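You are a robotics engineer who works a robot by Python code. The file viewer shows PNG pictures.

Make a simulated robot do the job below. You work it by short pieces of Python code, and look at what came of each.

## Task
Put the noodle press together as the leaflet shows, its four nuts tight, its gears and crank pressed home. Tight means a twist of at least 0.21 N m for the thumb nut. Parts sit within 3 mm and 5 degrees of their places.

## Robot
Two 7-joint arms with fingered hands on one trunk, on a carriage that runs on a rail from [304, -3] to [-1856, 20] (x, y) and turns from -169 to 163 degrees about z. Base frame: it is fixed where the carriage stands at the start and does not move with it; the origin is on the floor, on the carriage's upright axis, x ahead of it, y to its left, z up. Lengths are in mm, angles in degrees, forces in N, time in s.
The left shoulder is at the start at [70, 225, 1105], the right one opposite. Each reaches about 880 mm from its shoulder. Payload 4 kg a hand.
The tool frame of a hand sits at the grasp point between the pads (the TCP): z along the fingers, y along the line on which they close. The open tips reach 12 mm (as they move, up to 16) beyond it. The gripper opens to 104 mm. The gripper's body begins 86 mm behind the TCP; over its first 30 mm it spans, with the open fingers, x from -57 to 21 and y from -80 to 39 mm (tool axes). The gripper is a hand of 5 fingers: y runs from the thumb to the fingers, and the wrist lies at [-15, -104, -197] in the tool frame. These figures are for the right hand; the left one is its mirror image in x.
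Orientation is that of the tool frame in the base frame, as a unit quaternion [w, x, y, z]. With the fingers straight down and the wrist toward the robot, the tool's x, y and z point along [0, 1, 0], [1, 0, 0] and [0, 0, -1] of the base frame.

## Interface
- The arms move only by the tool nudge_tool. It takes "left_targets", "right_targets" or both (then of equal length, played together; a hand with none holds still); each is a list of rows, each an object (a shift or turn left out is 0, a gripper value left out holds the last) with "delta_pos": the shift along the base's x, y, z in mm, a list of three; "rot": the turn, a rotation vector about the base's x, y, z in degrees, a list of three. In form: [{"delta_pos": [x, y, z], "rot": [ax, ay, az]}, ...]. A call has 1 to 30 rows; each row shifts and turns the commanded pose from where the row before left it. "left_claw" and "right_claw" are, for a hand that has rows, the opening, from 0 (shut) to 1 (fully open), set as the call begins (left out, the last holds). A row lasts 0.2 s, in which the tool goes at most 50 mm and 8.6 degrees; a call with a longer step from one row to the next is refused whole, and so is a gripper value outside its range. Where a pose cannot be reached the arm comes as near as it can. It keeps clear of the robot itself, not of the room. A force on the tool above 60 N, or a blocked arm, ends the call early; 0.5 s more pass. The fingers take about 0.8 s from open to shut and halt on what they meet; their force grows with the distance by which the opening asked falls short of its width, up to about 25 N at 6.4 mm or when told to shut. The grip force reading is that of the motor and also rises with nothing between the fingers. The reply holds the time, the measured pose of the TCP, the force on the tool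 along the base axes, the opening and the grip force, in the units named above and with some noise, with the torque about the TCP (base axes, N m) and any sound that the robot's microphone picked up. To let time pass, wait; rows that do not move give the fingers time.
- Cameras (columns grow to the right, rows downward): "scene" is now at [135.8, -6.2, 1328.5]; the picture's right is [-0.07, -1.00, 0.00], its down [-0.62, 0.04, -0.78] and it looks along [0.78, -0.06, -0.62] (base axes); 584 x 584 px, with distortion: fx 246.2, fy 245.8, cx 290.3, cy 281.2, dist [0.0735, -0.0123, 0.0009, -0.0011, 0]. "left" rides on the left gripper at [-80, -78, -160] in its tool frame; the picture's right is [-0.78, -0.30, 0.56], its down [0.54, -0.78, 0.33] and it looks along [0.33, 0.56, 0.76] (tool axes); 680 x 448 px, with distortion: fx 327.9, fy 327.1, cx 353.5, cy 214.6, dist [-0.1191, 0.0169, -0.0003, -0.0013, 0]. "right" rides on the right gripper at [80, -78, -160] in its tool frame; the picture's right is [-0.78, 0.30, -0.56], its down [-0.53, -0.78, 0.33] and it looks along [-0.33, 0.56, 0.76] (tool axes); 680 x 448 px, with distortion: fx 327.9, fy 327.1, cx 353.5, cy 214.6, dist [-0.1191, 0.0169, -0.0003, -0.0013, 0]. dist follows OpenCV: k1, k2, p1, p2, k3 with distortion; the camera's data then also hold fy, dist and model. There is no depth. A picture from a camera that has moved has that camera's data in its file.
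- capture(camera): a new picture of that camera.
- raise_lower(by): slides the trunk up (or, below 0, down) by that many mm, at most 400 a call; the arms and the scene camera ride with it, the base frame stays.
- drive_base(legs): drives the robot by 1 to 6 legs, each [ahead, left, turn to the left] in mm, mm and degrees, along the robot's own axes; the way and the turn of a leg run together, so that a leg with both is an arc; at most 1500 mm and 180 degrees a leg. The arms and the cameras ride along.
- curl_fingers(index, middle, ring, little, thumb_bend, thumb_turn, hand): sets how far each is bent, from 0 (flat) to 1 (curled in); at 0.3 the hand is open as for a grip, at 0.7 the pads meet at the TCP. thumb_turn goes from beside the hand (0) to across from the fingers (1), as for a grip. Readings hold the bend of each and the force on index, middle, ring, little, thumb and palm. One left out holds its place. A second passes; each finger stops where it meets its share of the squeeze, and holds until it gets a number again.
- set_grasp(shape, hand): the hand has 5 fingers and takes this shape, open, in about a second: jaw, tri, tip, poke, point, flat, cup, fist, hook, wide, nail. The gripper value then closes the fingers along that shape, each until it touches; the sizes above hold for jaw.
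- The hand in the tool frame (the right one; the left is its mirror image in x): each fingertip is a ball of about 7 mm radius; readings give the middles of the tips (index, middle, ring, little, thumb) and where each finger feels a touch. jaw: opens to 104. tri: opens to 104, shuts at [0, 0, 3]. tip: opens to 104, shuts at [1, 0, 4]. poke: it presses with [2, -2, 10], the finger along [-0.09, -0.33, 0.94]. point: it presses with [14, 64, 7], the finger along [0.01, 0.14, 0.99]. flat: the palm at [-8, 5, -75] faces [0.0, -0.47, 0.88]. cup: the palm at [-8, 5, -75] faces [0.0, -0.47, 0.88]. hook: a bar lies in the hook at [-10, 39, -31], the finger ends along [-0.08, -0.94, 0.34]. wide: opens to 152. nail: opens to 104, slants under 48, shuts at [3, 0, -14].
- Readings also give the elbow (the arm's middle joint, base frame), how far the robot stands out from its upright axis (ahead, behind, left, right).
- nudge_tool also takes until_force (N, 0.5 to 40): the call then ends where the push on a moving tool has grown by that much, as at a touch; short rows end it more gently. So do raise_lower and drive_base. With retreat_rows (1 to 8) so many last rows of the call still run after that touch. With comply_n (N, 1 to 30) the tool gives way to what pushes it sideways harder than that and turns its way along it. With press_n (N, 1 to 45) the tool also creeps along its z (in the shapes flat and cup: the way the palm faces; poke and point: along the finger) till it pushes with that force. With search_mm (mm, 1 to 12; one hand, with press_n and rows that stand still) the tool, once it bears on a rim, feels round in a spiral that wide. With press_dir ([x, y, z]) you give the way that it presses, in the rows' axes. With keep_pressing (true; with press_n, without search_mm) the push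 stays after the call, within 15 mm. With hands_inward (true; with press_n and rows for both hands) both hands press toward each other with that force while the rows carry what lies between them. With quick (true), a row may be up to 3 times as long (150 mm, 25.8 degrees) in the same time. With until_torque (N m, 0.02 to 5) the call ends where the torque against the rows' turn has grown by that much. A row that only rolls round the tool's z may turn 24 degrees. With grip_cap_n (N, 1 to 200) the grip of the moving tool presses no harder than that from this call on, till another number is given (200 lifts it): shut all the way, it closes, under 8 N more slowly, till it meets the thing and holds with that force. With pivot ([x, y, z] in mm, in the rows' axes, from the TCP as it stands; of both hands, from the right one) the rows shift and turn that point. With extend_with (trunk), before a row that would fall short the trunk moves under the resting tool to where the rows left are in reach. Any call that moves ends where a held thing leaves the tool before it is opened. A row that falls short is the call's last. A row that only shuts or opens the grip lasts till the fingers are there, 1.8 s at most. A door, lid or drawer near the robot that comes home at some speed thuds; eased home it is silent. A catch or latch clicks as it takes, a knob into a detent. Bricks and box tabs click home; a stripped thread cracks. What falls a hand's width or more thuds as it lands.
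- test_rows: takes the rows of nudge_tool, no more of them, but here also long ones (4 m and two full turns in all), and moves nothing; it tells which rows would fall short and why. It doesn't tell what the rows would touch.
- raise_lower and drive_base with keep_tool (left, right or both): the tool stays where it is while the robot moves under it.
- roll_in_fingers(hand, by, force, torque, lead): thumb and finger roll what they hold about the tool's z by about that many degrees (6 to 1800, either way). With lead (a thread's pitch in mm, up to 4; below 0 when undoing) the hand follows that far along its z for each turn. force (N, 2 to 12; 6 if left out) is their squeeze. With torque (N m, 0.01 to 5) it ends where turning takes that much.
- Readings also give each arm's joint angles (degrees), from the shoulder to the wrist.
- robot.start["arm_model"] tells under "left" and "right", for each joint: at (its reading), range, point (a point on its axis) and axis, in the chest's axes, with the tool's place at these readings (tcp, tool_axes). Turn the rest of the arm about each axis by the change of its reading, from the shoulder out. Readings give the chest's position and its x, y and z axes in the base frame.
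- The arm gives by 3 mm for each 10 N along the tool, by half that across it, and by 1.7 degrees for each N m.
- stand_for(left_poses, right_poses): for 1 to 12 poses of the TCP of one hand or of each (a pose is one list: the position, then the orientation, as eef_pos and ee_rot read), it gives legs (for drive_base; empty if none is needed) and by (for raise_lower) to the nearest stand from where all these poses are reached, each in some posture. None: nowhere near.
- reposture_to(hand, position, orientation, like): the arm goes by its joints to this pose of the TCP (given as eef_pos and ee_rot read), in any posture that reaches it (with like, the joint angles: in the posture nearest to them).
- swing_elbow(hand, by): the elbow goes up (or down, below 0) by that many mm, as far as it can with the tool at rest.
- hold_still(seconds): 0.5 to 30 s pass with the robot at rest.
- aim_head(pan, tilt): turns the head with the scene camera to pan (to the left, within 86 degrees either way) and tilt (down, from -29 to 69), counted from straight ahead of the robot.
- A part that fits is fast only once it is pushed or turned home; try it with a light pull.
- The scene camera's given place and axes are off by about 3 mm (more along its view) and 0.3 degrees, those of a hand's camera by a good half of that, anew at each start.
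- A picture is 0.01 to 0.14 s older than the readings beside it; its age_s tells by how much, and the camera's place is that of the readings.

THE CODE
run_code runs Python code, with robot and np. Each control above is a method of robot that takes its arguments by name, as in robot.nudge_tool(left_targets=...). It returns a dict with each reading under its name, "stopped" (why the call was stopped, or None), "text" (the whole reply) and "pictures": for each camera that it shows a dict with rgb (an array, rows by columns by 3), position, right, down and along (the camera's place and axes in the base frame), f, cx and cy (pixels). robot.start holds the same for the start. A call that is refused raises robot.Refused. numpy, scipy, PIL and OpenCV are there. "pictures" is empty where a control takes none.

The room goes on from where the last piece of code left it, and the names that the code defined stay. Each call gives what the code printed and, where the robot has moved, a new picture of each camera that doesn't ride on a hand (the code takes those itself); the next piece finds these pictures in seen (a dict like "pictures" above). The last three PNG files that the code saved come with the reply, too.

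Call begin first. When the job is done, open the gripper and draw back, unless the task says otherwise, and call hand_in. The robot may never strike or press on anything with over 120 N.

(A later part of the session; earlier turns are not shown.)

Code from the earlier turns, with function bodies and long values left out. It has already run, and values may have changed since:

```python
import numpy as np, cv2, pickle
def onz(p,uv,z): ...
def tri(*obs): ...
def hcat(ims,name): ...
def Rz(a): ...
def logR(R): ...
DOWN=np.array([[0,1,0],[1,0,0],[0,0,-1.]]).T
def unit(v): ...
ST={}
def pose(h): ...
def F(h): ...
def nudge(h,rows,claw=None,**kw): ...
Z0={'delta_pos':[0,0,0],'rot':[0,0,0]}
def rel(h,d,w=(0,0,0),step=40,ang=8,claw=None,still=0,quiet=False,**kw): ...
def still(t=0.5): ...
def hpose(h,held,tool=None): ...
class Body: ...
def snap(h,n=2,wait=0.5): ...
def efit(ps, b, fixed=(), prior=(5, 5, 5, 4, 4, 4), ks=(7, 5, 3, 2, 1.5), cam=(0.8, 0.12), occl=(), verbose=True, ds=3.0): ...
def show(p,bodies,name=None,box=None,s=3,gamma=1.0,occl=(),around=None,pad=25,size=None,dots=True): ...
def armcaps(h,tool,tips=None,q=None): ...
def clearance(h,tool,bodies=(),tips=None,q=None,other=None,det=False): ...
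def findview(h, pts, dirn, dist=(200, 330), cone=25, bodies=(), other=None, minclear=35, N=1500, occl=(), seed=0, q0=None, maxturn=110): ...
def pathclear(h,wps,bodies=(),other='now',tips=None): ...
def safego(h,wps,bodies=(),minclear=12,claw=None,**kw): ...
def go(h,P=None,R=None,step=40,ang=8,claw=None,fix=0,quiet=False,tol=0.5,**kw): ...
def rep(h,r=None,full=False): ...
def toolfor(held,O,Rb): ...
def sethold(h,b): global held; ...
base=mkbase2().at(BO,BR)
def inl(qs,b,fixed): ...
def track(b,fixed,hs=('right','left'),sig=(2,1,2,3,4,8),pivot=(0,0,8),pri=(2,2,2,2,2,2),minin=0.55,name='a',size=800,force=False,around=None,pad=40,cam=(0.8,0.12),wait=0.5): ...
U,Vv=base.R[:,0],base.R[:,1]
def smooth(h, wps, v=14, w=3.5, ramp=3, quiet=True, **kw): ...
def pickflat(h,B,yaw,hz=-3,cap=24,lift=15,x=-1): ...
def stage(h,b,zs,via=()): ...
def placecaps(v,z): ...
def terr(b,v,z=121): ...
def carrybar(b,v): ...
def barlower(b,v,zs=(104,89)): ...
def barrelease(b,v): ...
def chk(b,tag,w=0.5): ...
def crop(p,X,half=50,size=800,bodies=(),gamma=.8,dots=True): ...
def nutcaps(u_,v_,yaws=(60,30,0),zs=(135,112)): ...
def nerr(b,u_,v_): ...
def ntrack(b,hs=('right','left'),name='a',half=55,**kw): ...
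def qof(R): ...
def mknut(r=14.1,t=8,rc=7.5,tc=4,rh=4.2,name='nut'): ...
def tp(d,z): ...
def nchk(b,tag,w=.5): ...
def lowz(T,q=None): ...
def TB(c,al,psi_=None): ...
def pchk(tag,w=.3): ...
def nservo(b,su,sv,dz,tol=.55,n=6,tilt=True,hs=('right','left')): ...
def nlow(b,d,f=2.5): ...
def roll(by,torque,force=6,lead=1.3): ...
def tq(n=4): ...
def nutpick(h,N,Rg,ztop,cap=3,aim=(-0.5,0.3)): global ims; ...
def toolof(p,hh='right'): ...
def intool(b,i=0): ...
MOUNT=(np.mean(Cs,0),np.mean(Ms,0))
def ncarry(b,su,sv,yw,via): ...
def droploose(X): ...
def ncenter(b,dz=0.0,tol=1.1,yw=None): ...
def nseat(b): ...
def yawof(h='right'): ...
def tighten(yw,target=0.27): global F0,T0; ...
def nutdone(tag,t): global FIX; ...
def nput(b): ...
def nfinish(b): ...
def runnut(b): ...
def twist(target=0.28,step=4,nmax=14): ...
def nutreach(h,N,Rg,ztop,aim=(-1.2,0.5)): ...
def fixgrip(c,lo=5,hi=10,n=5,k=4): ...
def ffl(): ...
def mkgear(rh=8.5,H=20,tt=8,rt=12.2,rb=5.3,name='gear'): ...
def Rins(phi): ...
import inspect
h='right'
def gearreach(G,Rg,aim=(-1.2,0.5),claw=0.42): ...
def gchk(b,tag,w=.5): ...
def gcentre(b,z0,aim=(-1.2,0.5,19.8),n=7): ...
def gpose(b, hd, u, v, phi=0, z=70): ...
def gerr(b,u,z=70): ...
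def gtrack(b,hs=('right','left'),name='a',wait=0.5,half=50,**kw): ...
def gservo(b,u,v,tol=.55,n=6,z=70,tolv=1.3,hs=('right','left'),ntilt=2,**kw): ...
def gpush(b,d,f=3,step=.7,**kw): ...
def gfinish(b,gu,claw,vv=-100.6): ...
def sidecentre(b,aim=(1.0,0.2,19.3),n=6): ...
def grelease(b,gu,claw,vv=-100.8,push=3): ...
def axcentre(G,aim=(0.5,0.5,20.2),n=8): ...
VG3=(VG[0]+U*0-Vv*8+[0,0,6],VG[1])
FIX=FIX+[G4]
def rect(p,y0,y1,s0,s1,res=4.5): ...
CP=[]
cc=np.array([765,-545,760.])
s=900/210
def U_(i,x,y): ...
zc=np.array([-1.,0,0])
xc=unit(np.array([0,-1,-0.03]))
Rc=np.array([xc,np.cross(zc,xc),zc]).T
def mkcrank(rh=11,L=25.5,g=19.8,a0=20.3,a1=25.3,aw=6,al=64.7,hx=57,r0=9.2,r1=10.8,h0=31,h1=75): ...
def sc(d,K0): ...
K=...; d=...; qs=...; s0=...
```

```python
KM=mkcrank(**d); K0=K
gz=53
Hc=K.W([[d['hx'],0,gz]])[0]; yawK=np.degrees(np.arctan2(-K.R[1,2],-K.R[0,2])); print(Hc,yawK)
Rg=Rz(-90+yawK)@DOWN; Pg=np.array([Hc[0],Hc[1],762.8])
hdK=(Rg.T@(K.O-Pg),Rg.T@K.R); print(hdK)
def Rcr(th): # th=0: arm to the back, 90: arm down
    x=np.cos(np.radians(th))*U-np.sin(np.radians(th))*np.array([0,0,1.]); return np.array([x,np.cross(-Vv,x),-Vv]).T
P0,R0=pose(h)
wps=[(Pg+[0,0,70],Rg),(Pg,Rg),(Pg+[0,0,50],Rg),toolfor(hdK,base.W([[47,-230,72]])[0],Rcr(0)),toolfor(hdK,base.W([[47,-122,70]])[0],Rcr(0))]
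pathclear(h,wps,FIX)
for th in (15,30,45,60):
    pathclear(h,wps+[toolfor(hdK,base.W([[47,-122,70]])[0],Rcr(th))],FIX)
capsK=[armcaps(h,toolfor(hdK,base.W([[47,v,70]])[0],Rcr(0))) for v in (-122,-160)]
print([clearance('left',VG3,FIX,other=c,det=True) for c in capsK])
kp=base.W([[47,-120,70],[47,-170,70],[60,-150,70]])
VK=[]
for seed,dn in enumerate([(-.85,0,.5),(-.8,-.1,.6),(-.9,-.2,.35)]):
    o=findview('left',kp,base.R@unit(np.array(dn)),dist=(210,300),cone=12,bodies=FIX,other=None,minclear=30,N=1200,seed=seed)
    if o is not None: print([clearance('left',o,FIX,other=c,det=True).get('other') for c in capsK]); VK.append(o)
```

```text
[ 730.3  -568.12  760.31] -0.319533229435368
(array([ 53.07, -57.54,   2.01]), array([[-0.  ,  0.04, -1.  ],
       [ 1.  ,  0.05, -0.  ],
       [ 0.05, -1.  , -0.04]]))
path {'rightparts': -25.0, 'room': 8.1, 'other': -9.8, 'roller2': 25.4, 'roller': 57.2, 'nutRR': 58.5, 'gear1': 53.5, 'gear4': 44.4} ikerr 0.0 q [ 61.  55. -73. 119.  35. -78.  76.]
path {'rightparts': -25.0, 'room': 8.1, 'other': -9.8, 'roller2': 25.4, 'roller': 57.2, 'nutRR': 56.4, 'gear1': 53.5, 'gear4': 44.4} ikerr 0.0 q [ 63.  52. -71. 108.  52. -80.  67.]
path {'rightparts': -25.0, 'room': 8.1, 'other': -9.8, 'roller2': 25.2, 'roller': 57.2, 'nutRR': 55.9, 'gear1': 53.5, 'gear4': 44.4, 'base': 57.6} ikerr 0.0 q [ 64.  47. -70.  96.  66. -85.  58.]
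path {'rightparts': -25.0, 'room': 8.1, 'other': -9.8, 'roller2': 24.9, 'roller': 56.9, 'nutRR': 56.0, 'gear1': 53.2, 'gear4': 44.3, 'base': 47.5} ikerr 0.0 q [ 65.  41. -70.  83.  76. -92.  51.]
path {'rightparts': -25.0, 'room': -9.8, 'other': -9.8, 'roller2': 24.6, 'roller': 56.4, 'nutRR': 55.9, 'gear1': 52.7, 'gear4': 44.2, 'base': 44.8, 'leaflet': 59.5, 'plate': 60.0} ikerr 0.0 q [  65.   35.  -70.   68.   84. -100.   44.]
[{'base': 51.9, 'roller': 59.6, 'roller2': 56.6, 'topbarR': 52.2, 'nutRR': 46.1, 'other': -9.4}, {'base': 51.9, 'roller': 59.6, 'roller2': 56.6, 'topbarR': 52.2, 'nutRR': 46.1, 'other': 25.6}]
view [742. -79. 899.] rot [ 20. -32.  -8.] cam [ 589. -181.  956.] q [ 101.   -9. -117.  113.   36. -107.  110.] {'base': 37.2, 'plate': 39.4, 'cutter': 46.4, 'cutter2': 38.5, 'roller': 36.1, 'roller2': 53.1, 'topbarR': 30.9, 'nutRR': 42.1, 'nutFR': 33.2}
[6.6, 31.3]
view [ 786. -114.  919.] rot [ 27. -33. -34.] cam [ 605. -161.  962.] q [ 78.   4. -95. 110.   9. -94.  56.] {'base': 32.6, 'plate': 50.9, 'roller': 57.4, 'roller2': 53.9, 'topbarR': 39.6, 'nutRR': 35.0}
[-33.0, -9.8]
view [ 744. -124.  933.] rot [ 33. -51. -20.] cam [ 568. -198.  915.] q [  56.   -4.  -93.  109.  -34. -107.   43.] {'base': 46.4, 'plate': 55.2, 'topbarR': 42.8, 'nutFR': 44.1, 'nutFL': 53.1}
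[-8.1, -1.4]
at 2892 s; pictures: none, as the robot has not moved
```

```python
VK=[]
for seed,(dn,ds) in enumerate([((-.88,0,.45),(290,360)),((-.85,-.05,.55),(300,380)),((-.9,-.15,.35),(290,380)),((-.75,0,.65),(310,390)),((-.9,0.0,.4),(260,300))]):
    o=findview('left',kp,base.R@unit(np.array(dn)),dist=ds,cone=10,bodies=FIX,other=None,minclear=35,N=1000,seed=seed)
    if o is not None:
        print('   other',[clearance('left',o,FIX,other=c,det=True).get('other') for c in capsK],'cam',np.round(base.L([o[0]+o[1]@[-80,-78,-160]])[0]), pathclear('left',[(VG3[0]+[0,0,20],VG3[1]),o],FIX)); VK.append(o)
```

```text
view [688. -52. 896.] rot [  7. -34. -14.] cam [ 523. -116.  971.] q [  42.   10.  -81.  131.  -26. -107.   55.] {'base': 47.2, 'plate': 50.6, 'comb': 57.6, 'cutter': 36.0, 'cutter2': 47.0, 'topbarR': 45.6, 'nutFR': 37.5}
path {'base': 47.2, 'nutRR': 54.0, 'topbarR': 45.6, 'cutter': 36.0, 'cutter2': 47.0, 'nutFR': 37.5, 'plate': 50.6, 'comb': 57.6} ikerr 0.0 q [  55.   11.  -90.  131.  -16. -112.   69.]
   other [None, None] cam [-203. -125.  214.] (36.0, 0.026223741902108143)
view [683. -56. 940.] rot [ 13. -25.  -5.] cam [ 543. -155. 1028.] q [ 111.   -6. -110.  126.   51. -107.  122.] {'nutFR': 55.2}
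path {'base': 58.7, 'nutRR': 54.0, 'nutFR': 55.2} ikerr 0.0 q [ 105.   -4. -107.  126.   47. -112.  117.]
   other [40.7, None] cam [-175. -160.  272.] (54.0, 0.012403868242402223)
view [ 674. -171.  963.] rot [ 28. -65. -34.] cam [ 488. -189.  915.] q [  67.   -7. -106.  117.  -34. -107.   48.] {}
path {'base': 57.8, 'nutRR': 54.0, 'nutFR': 58.0} ikerr 0.0 q [  76.  -10. -111.  117.  -25. -112.   57.]
   other [-7.6, 11.9] cam [-223. -203.  157.] (54.0, 0.009810433257843296)
view [629. -45. 910.] rot [  1. -14.  17.] cam [ 542. -150. 1045.] q [ 109.   -8. -108.  128.   67. -107.  151.] {'base': 55.8, 'topbarR': 56.0, 'nutFR': 48.6}
path {'base': 52.4, 'nutRR': 54.0, 'nutFR': 45.0, 'topbarR': 52.8} ikerr 0.0 q [ 104.   -6. -105.  128.   64. -112.  149.]
   other [None, None] cam [-176. -155.  290.] (45.0, 0.008332562697551128)
view [ 727. -130.  960.] rot [ 27. -58. -43.] cam [ 536. -129.  936.] q [  82.    4. -108.  124.  -14.  -96.   59.] {}
path {'base': 58.7, 'nutRR': 54.0} ikerr 0.0 q [  82.    4. -107.  124.  -14.  -96.   59.]
   other [-17.0, -7.3] cam [-188. -135.  178.] (54.0, 0.0029117442810163187)
at 2892 s; pictures: none, as the robot has not moved
```

```python
VC=(VK[0][0]+[0,0,5],VK[0][1])
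r=safego('left',[(VG3[0]+[0,0,20],VG3[1]),VC],FIX,minclear=25); print(ST['left_joint angles'])
r=safego(h,[(np.array([735,-580,860.]),Rz(-55)@DOWN),(Pg+[0,0,65],Rg)],FIX,minclear=15,claw=0.42); print(ST['right_joint angles'])
go(h,Pg+[0,0,30],Rg,step=8,quiet=True,until_force=4)
kwk=dict(pri=(2,2,2,1.5,1.5,1.5),pivot=(30,0,30),sig=(2,2,2,2,2,2),minin=.5)
K=track(K0,[],hs=(h,),name=None,**kwk); print(K.O,K.score)
def kin(K):
    p=K.qs[0]; A=np.array([p['right'],p['down'],p['along']]); return MOUNT[0]+MOUNT[1]@(A@(K.W([[d['hx'],0,gz]])[0]-np.array(p['position'])))
print(kin(K))
pl=snap('left')
hcat([crop(K.qs[0],K.W([[35,0,35]])[0],130,900,[K]),crop(pl,base.W([[47,-150,70]])[0],100,900,FIX)],'a')
```

```text
path {'base': 48.4, 'nutRR': 54.0, 'cutter': 40.7, 'cutter2': 51.0, 'topbarR': 47.3, 'nutFR': 39.1, 'plate': 53.2} ikerr 0.0 q [  54.   11.  -88.  131.  -17. -112.   67.]
[69.3, 10.1, -99.4, 131.8, -4.1, -114.9, 84.4]
path {'rightparts': 38.0} ikerr 0.0 q [ 62.  79. -74. 100.  49. -94. 113.]
[57.2, 78.9, -68.0, 100.2, 48.0, -95.2, 112.4]
[ 783.29 -510.65  761.3 ] 0.8547008547008547
[ 2.43 -0.02 32.09]
at 2900 s; pictures: scene, a.png
```

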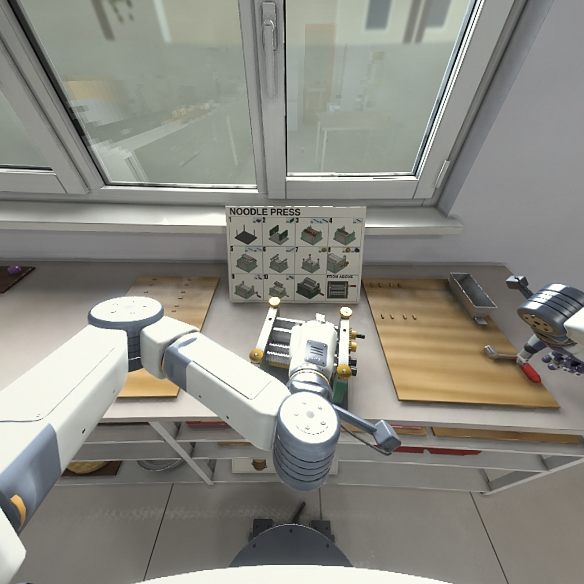

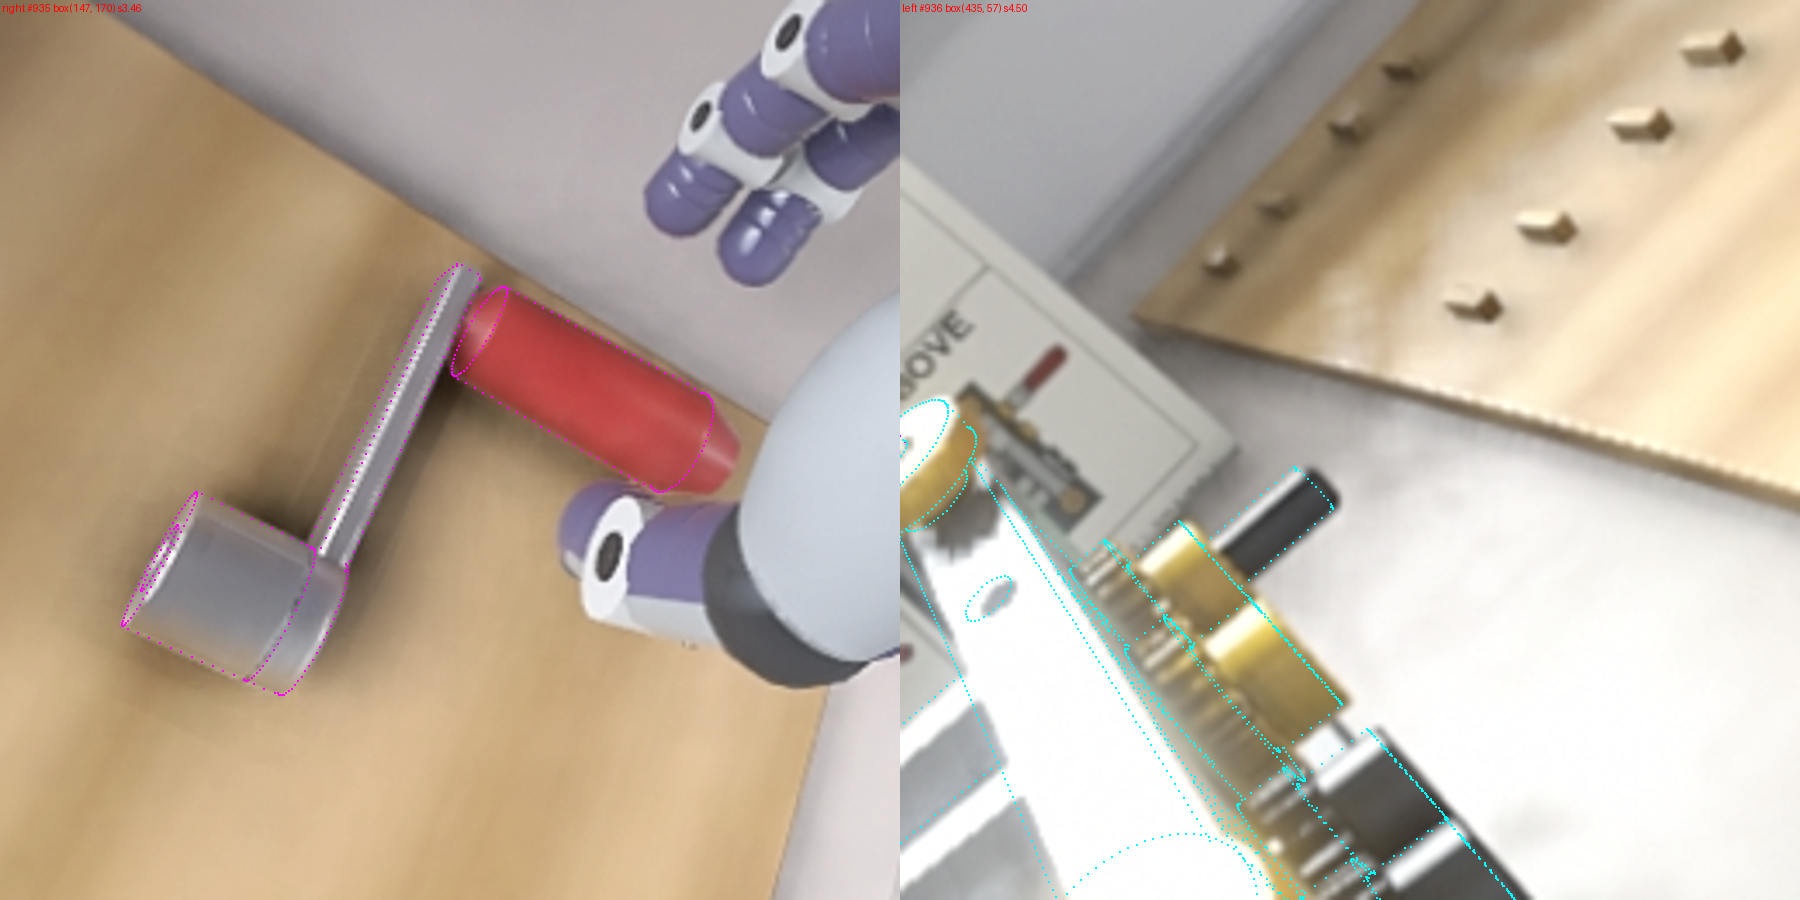

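```python
aim=np.array([0,0,2.6])
for i in range(5):
    e=kin(K)-aim; print(np.round(e,1),'%.2f'%K.score,np.round(F(h),1))
    if abs(e[0])<2.5 and abs(e[1])<1.2 and abs(e[2])<0.9: break
    dd=e*[.6,.6,.8] if e[2]<10 else np.array([e[0]*.8,e[1]*.8,e[2]-5])
    r=rel(h,pose(h)[1]@dd,step=3 if e[2]>10 else 1.2,quiet=True,until_force=3)
    K=track(K0.at(K.O*[1,1,0]+K0.O*[0,0,1],K0.R),[],hs=(h,),name=None,pri=(1.5,1.5,.7,.5,.5,.5),pivot=(30,0,30),sig=(2,2,2,2,2,2),minin=.4)
    if r['stopped']: print(kin(K)); break
print(pose(h)[0])
hcat([crop(K.qs[0],K.W([[35,0,35]])[0],130,900,[K])],'a')
```

```text
[ 2.4 -0.  29.5] 0.85 [-1.2 -0.4 -0.3]
[-0.3  0.5  4.4] 0.83 [-1.1  0.2 -0.4]
[-0.3  0.1  0.6] 0.81 [-0.1 -0.6 -0.5]
[ 731.8 -568.   763.6]
at 2905 s; pictures: scene, a.png
```

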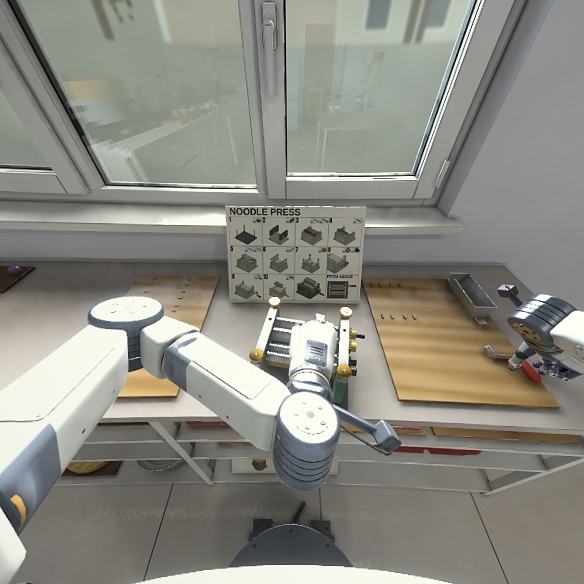

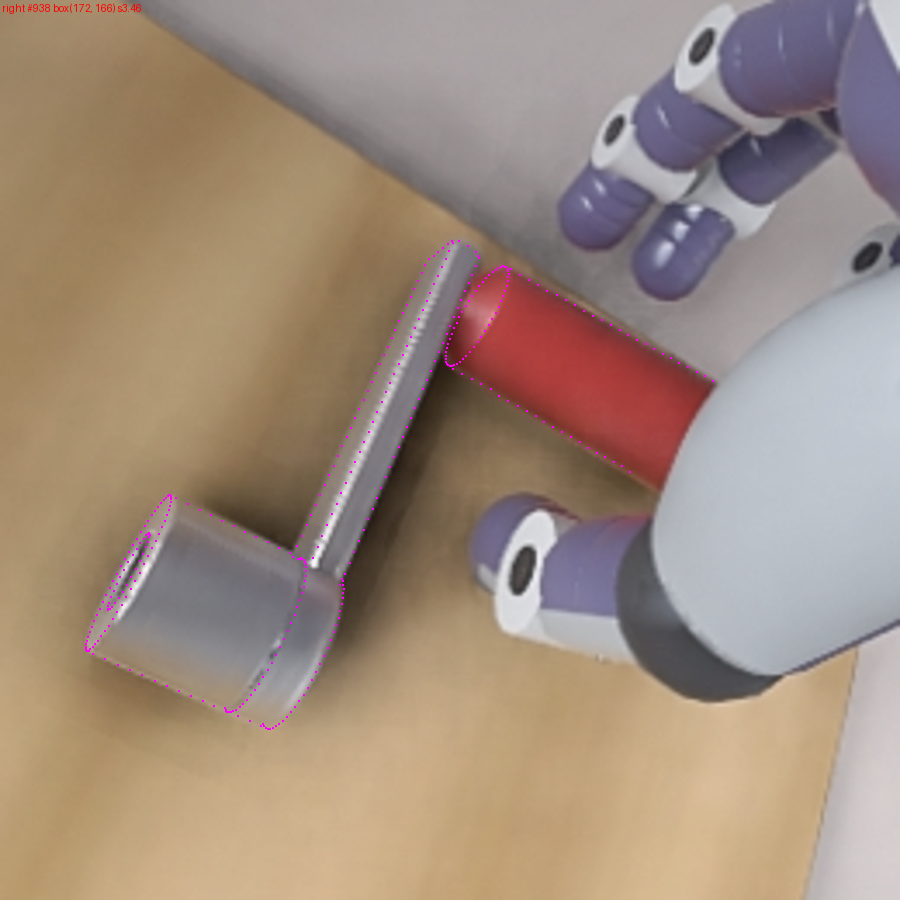

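```python
ims=[]
def kchk(K,tag,w=.5):
    K=track(K,[],hs=(h,),name=None,wait=w,pri=(1.5,1.5,1.5,3,3,4),pivot=(57,0,53),sig=(1.5,1.5,1.5,5,4,8),minin=.6); hd=sethold(h,K)
    print(tag,'handle in tool',np.round(kin(K),1),'rot vs first',np.round(logR(hd[1]@hdK[1].T),1),'%.2f'%K.score,'gap',ST[h+'_finger_gap'],'ff',[ST[h+'_finger forces'][i] for i in (0,1,4)],'touch',[ST[h+'_touch'][i] for i in (0,1,4)],'F',np.round(F(h),1))
    ims.append(show(K.qs[0],[K],box=(170,170,430,430),s=3,gamma=.8)); return K
r=nudge(h,[Z0]*5,claw=0,grip_cap_n=16); rep(h,r)
K=kchk(K,'closed',0)
hd=sethold(h,K); r=rel(h,[0,0,12],step=2,quiet=True); rep(h,r)
K=kchk(K.at(*hpose(h,hd)),'lifted',.5)
hcat(ims,'a')
```

```text
r P[731.8, -568.3, 763.5] F[-1.1, 0.2, 0.0] T[0.0, -0.02, 0.01] gap 15.9 ff[6.6, 6.6, 0.0, 0.0, 13.2]
closed handle in tool [-0.9 -1.1  4.1] rot vs first [-1.   1.4  1.1] 0.80 gap 15.9 ff [6.6, 6.6, 13.2] touch [[7.6, 9.2, 3.9], [-9.1, 9.1, 4.3], [-0.4, -10.9, 3.5]] F [-1.1  0.2  0. ]
r P[730.9, -568.6, 777.9] F[0.4, 0.8, -0.1] T[-0.03, -0.01, 0.01] gap 15.9 ff[6.5, 7.0, 0.0, 0.0, 13.0]
lifted handle in tool [-0.8 -1.2  3.9] rot vs first [-1.9  0.6  1.6] 0.80 gap 15.9 ff [6.4, 7.1, 13.2] touch [[8.3, 9.1, 4.5], [-9.2, 8.9, 3.4], [0.3, -11.4, 4.7]] F [-0.7  0.5 -0.3]
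at 2909 s; pictures: scene, a.png
```

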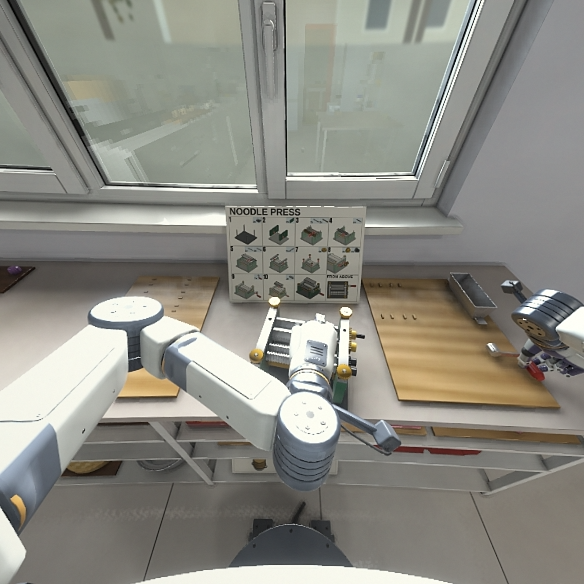

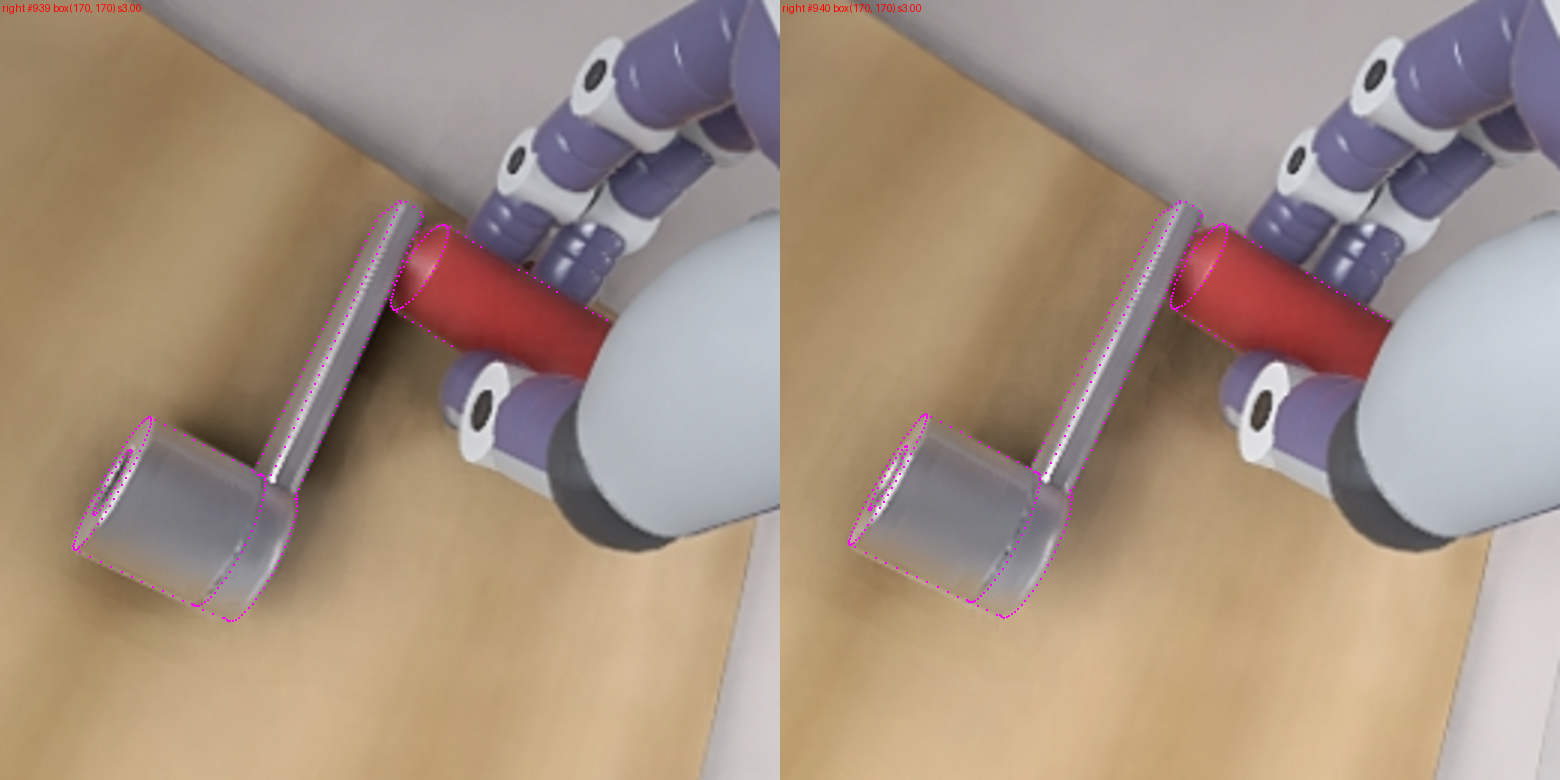

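```python
hd=sethold(h,K); P0,R0=pose(h)
Pa,Ra=toolfor(hd,base.W([[47,-230,70]])[0],Rcr(0)); Pb,Rb_=toolfor(hd,base.W([[47,-163,70]])[0],Rcr(0))
wps=[(np.array([745,-510,810.]),Rz(10)@R0),(Pa,Ra),(Pb,Rb_)]
c=pathclear(h,wps,FIX); assert c[1]<1
r=smooth(h,wps,v=14,w=4); rep(h,r); assert not r['stopped']
def ktrack(K,name='a',wait=.5,half=70,**kw):
    k=dict(pri=(1.5,1.5,1.5,2,2,2),pivot=(30,0,30),sig=(2,2,2,2,2,3),minin=0.55); k.update(kw); K=track(K,FIX,hs=('right','left'),name=None,wait=wait,**k)
    if name: hcat([crop(q,K.W([[12,0,12]])[0],half*250/np.linalg.norm(np.array(q['position'])-K.O),850,[K]+FIX) for q in K.qs],name)
    return K
gu=47
K=ktrack(K.at(*hpose(h,hd))); gerr(K,gu); print(np.round(logR(Rcr(0).T@K.R),1))
```

```text
path {'room': 39.1, 'rightparts': 3.1} ikerr 0.0 q [ 62.  62. -74. 119.  40. -72.  71.]
r P[809.8, -261.3, 834.0] F[0.2, -0.1, 0.1] T[-0.02, -0.01, -0.02] gap 15.4 ff[6.3, 7.2, 0.0, 0.0, 13.2]
gear du 1.05 dz -0.93 v -163.16 tilt u,z [1.6 1.5] inl 0.77 F(uvz) [-0.8 -0.7 -0.5] ff [6.4, 7.0, 13.3]
[-1.5  1.7  0.1]
at 2919 s; pictures: scene, a.png
```

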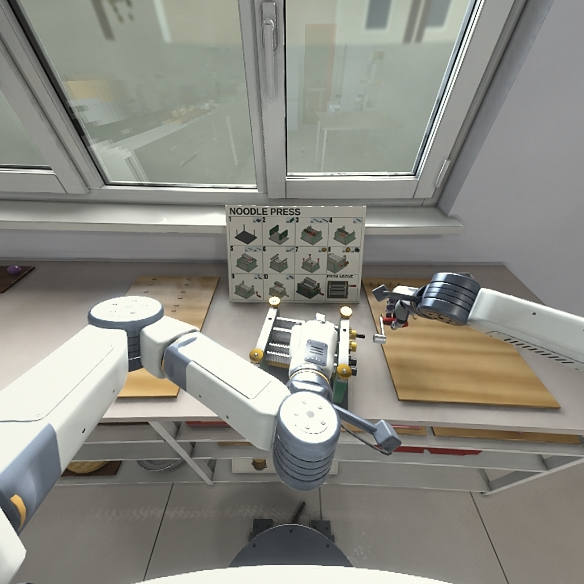

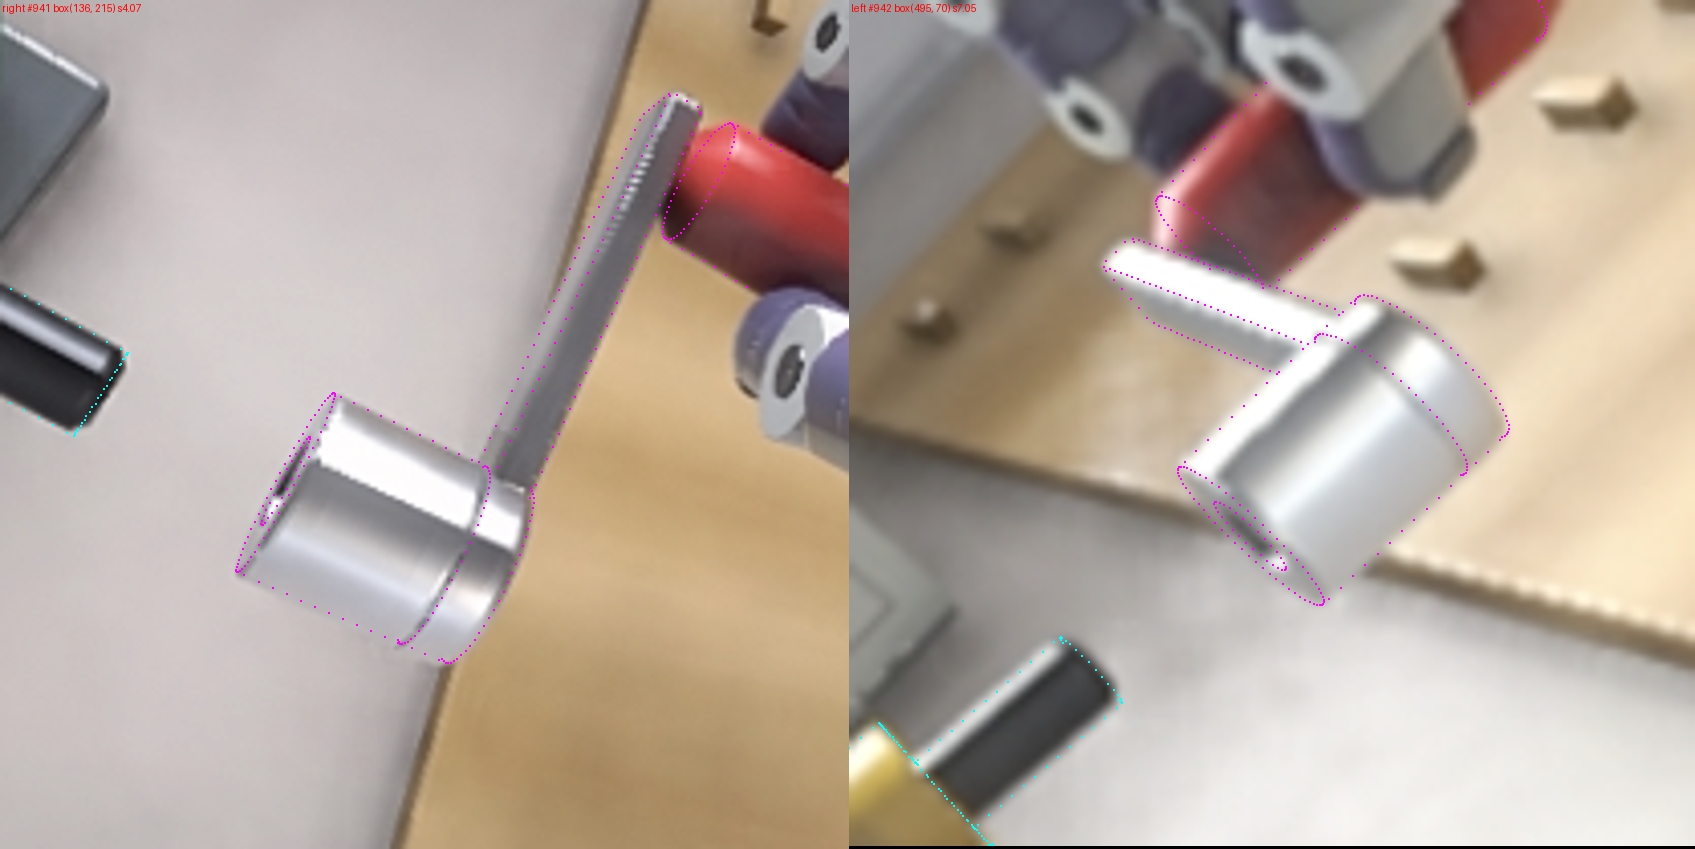

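```python
def kservo(K,v,tol=.6,n=6,u=47,z=70,ntilt=3):
    for i in range(n+1):
        e=base.L([K.O])[0]-[u,v,z]; w=np.degrees(np.cross(K.R[:,2],-Vv))
        if np.abs(e[[0,2]]).max()<tol and abs(e[1])<1.3 and (np.linalg.norm(w)<1.0 or i>=ntilt): K.ok=True; return K
        if i==n: break
        hd=sethold(h,K); w=w*.75 if (i<ntilt and np.linalg.norm(w)>.7) else w*0
        dd=-base.R@e*(.9 if np.linalg.norm(e)>3 else .6)-np.cross(np.radians(w),K.O-pose(h)[0])
        r=rel(h,dd,w,step=3,ang=1,quiet=True,until_force=3)
        K=ktrack(K.at(*hpose(h,hd)),half=55); gerr(K,u,z)
        if r['stopped'] or K.score<.5: print('halted'); break
    K.ok=False; return K
K=kservo(K,-145); print(K.ok)
```

```text
gear du -2.09 dz 0.08 v -147.12 tilt u,z [0.9 0.1] inl 0.75 F(uvz) [ 0.2  0.2 -1.3] ff [6.6, 7.0, 13.3]
gear du -0.18 dz 0.33 v -146.44 tilt u,z [0.1 0. ] inl 0.71 F(uvz) [ 0.9 -0.2 -0.5] ff [6.5, 7.0, 13.3]
gear du -0.36 dz 0.07 v -145.22 tilt u,z [-0.2  0.7] inl 0.73 F(uvz) [-0.7 -0.1 -0.7] ff [6.4, 7.0, 13.3]
True
at 2923 s; pictures: scene, a.png
```

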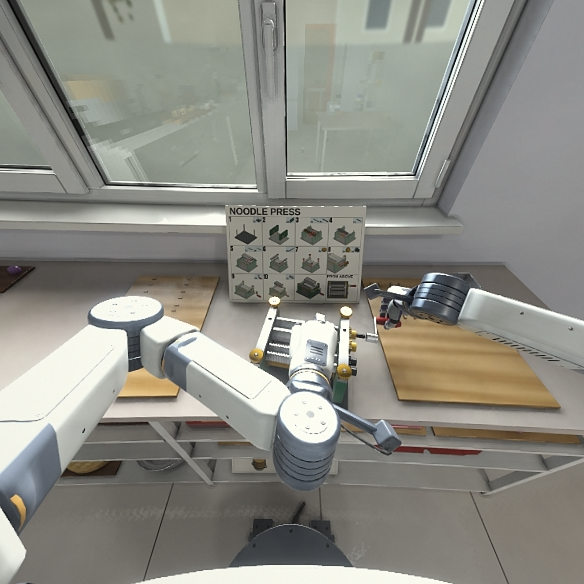

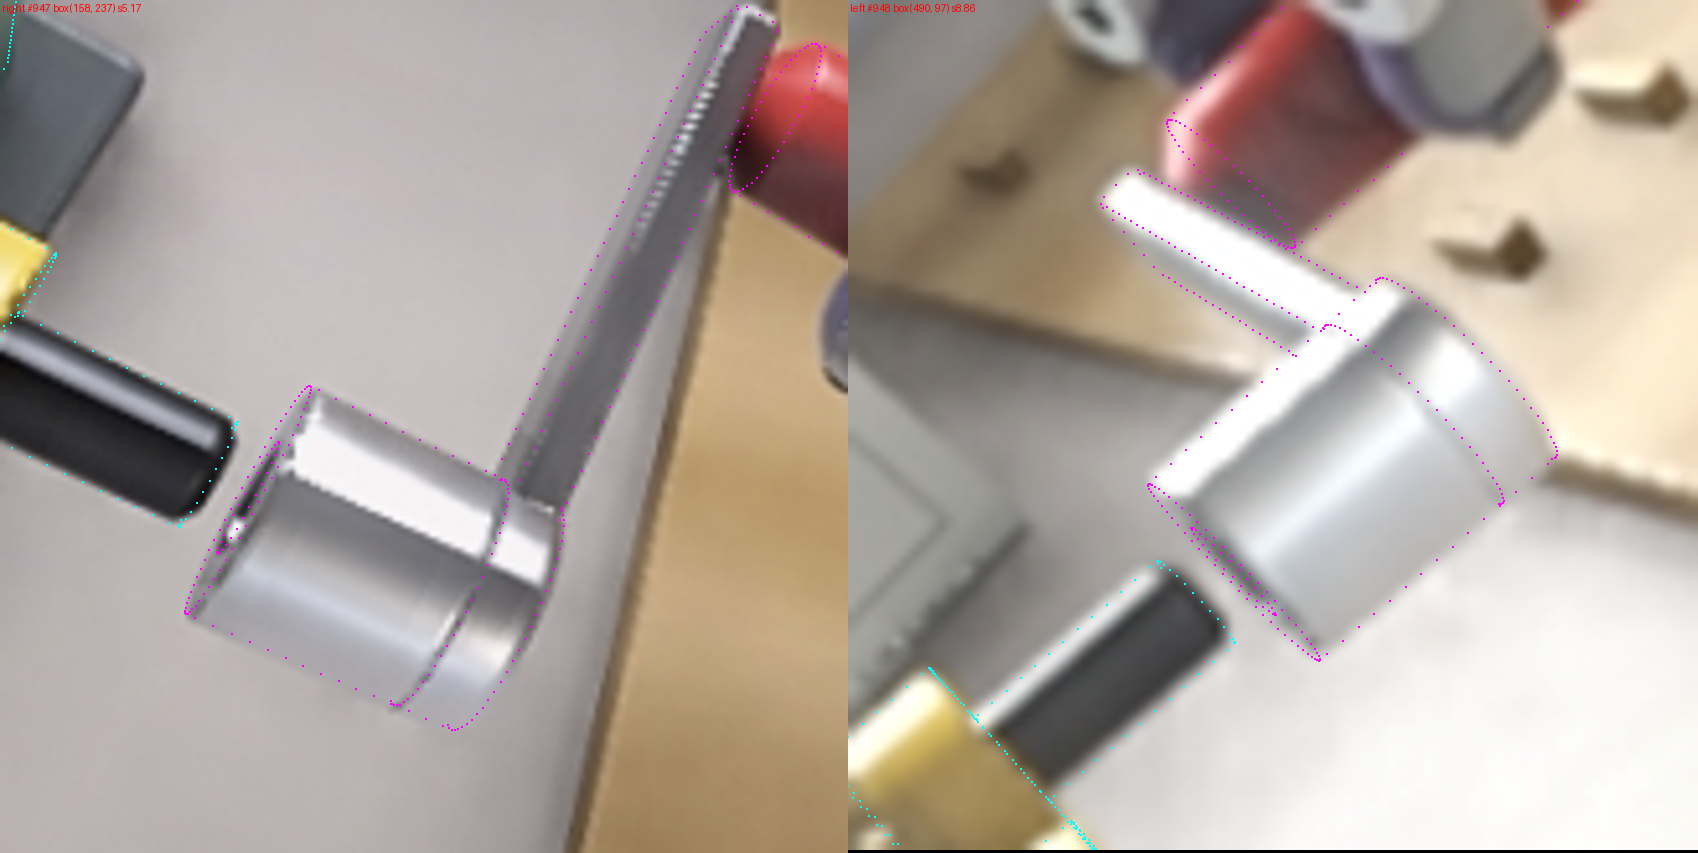

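```python
def kpush(K,dv,f=2.5,step=.6,du=0,dz=0):
    hd=sethold(h,K); ST.pop('heard',None); r=rel(h,base.R@[du,dv,dz],step=step,until_force=f,quiet=True); he=ST.pop('heard',None); still(.5); print('stopped',bool(r['stopped']),'mean F',np.round(base.R.T@np.array(ST[h+'_mean force']),1),'heard',he,ST.pop('heard',None))
    K=ktrack(K.at(*hpose(h,hd)),wait=0,half=55); gerr(K,gu); print('slip rot',np.round(logR(sethold(h,K)[1]@hd[1].T),1)); return K,r
K,r=kpush(K,9)
```

```text
stopped False mean F [-0.3 -0.5 -1.3] heard None None
gear du 0.41 dz 0.10 v -134.46 tilt u,z [-0.9 -0.2] inl 0.72 F(uvz) [ 0.3  0.2 -1.4] ff [7.1, 7.0, 13.8]
slip rot [-0.1  0.8  0.7]
at 2927 s; pictures: scene, a.png
```

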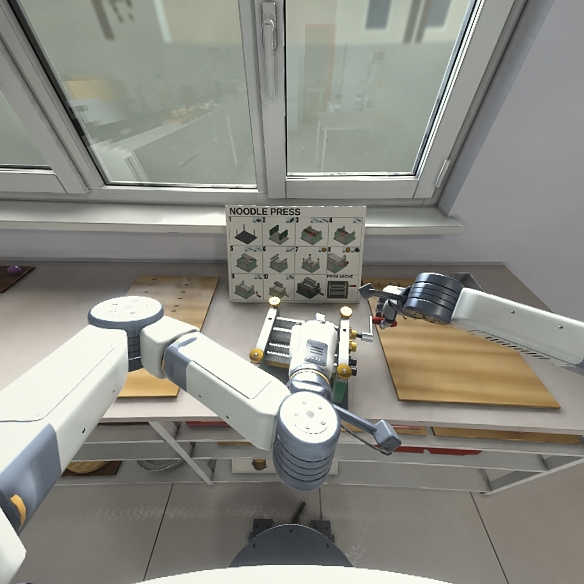

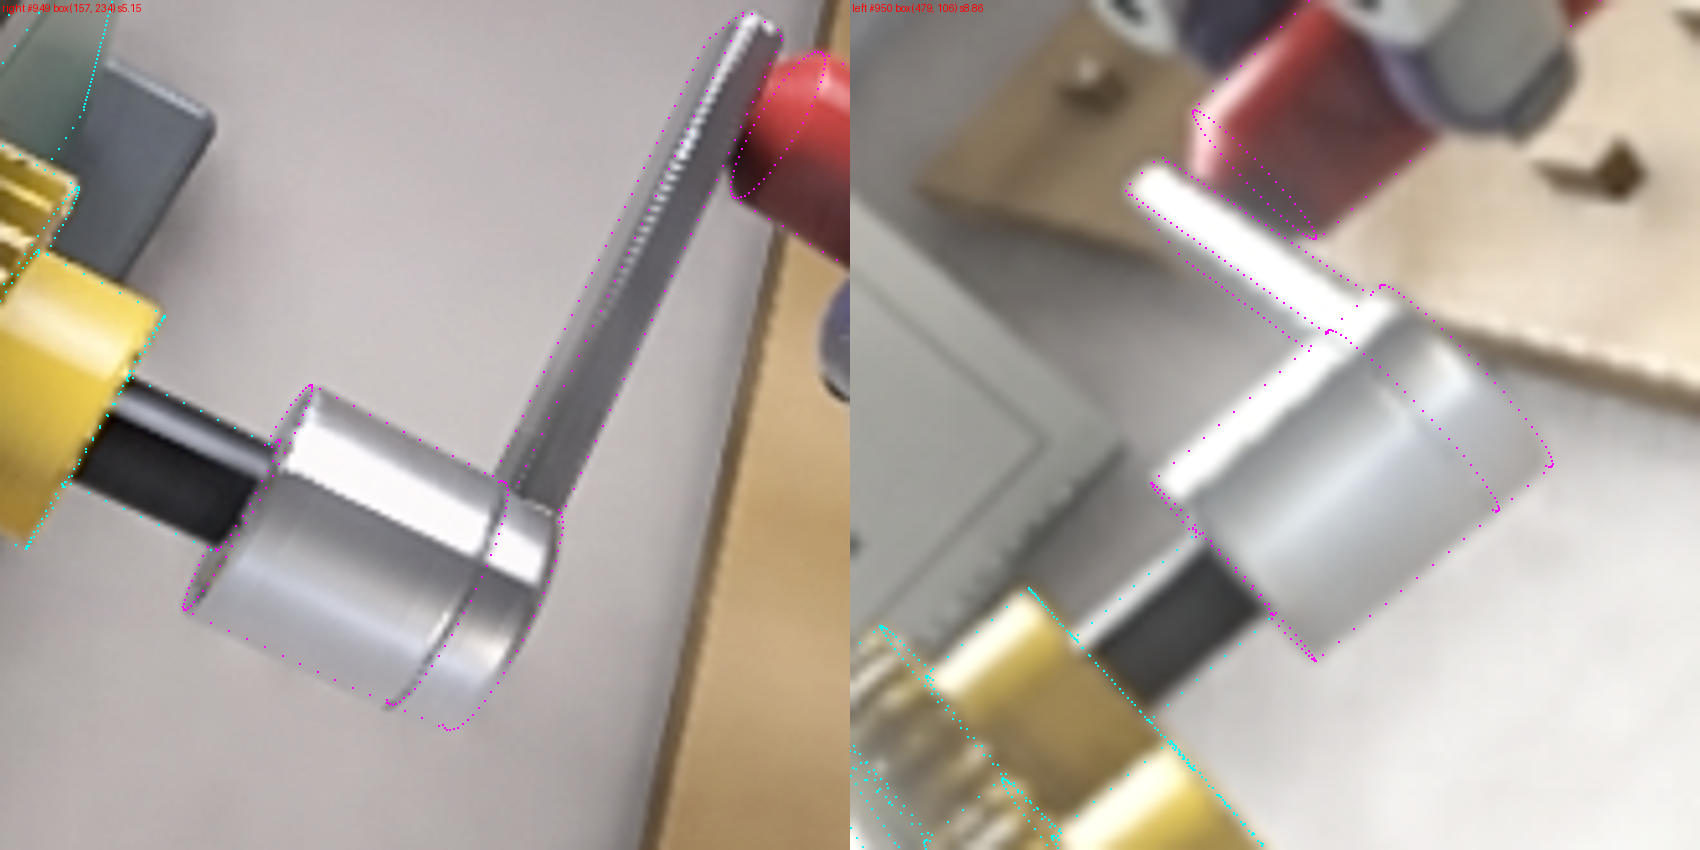

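```python
K,r=kpush(K,15.5,f=3.5)
```

```text
stopped False mean F [ 1.7 -1.9 -0.8] heard None None
gear du -0.57 dz -0.08 v -121.77 tilt u,z [ 0.6 -0.3] inl 0.62 F(uvz) [ 2.3 -2.1 -0.4] ff [6.5, 8.3, 13.1]
slip rot [-1.5  0.1 -1.6]
at 2933 s; pictures: scene, a.png
```

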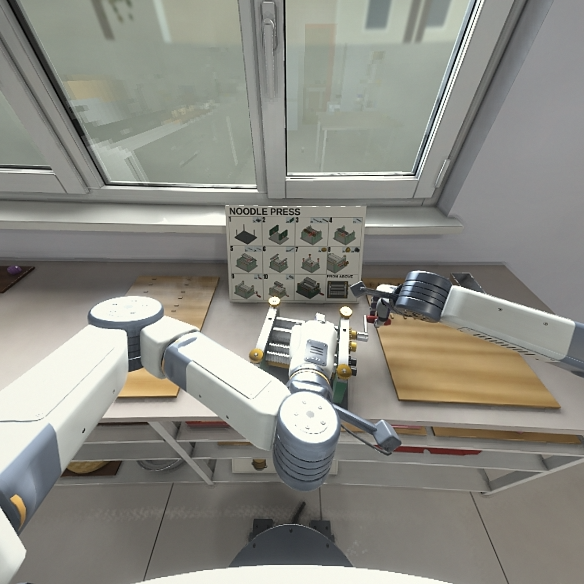

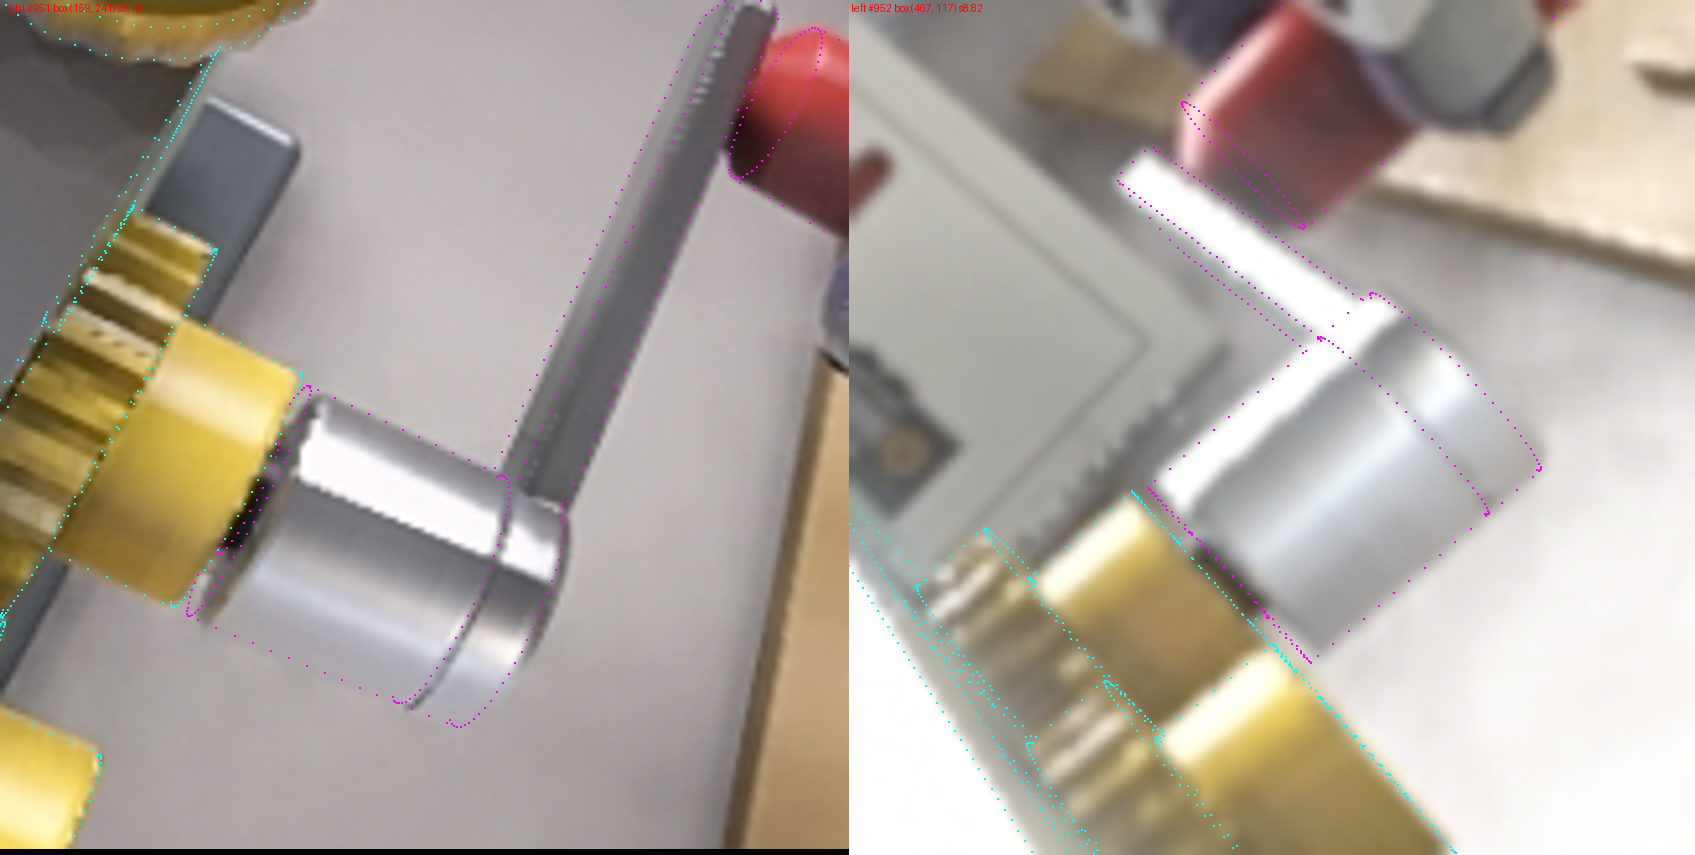

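```python
hd=sethold(h,K); ST.pop('heard',None)
for i in range(3):
    r=rel(h,base.R@[0,1.0,0],[0,0,-1.0],step=.3,ang=.3,until_force=4,quiet=True); he=ST.pop('heard',None); still(.5); he=he or ST.pop('heard',None)
    f=base.R.T@np.array(ST[h+'_mean force']); print('stopped',bool(r['stopped']),np.round(f,1),he,ST[h+'_torque'])
    if he or f[1]<-5.5: break
K=ktrack(K,wait=0,half=55); gerr(K,gu); print('slip rot',np.round(logR(sethold(h,K)[1]@hd[1].T),1))
```

```text
stopped False [ 2.1 -3.3 -0.5] None [-0.01, -0.07, 0.06]
stopped False [ 2.3 -6.5 -0.8] snap [-0.04, -0.02, 0.05]
gear du -0.05 dz -0.41 v -122.84 tilt u,z [0.2 0.4] inl 0.70 F(uvz) [ 1.9 -6.4 -0.2] ff [6.0, 8.6, 12.9]
slip rot [ 0.5 -0.6 -1.7]
at 2937 s; pictures: scene, a.png
```

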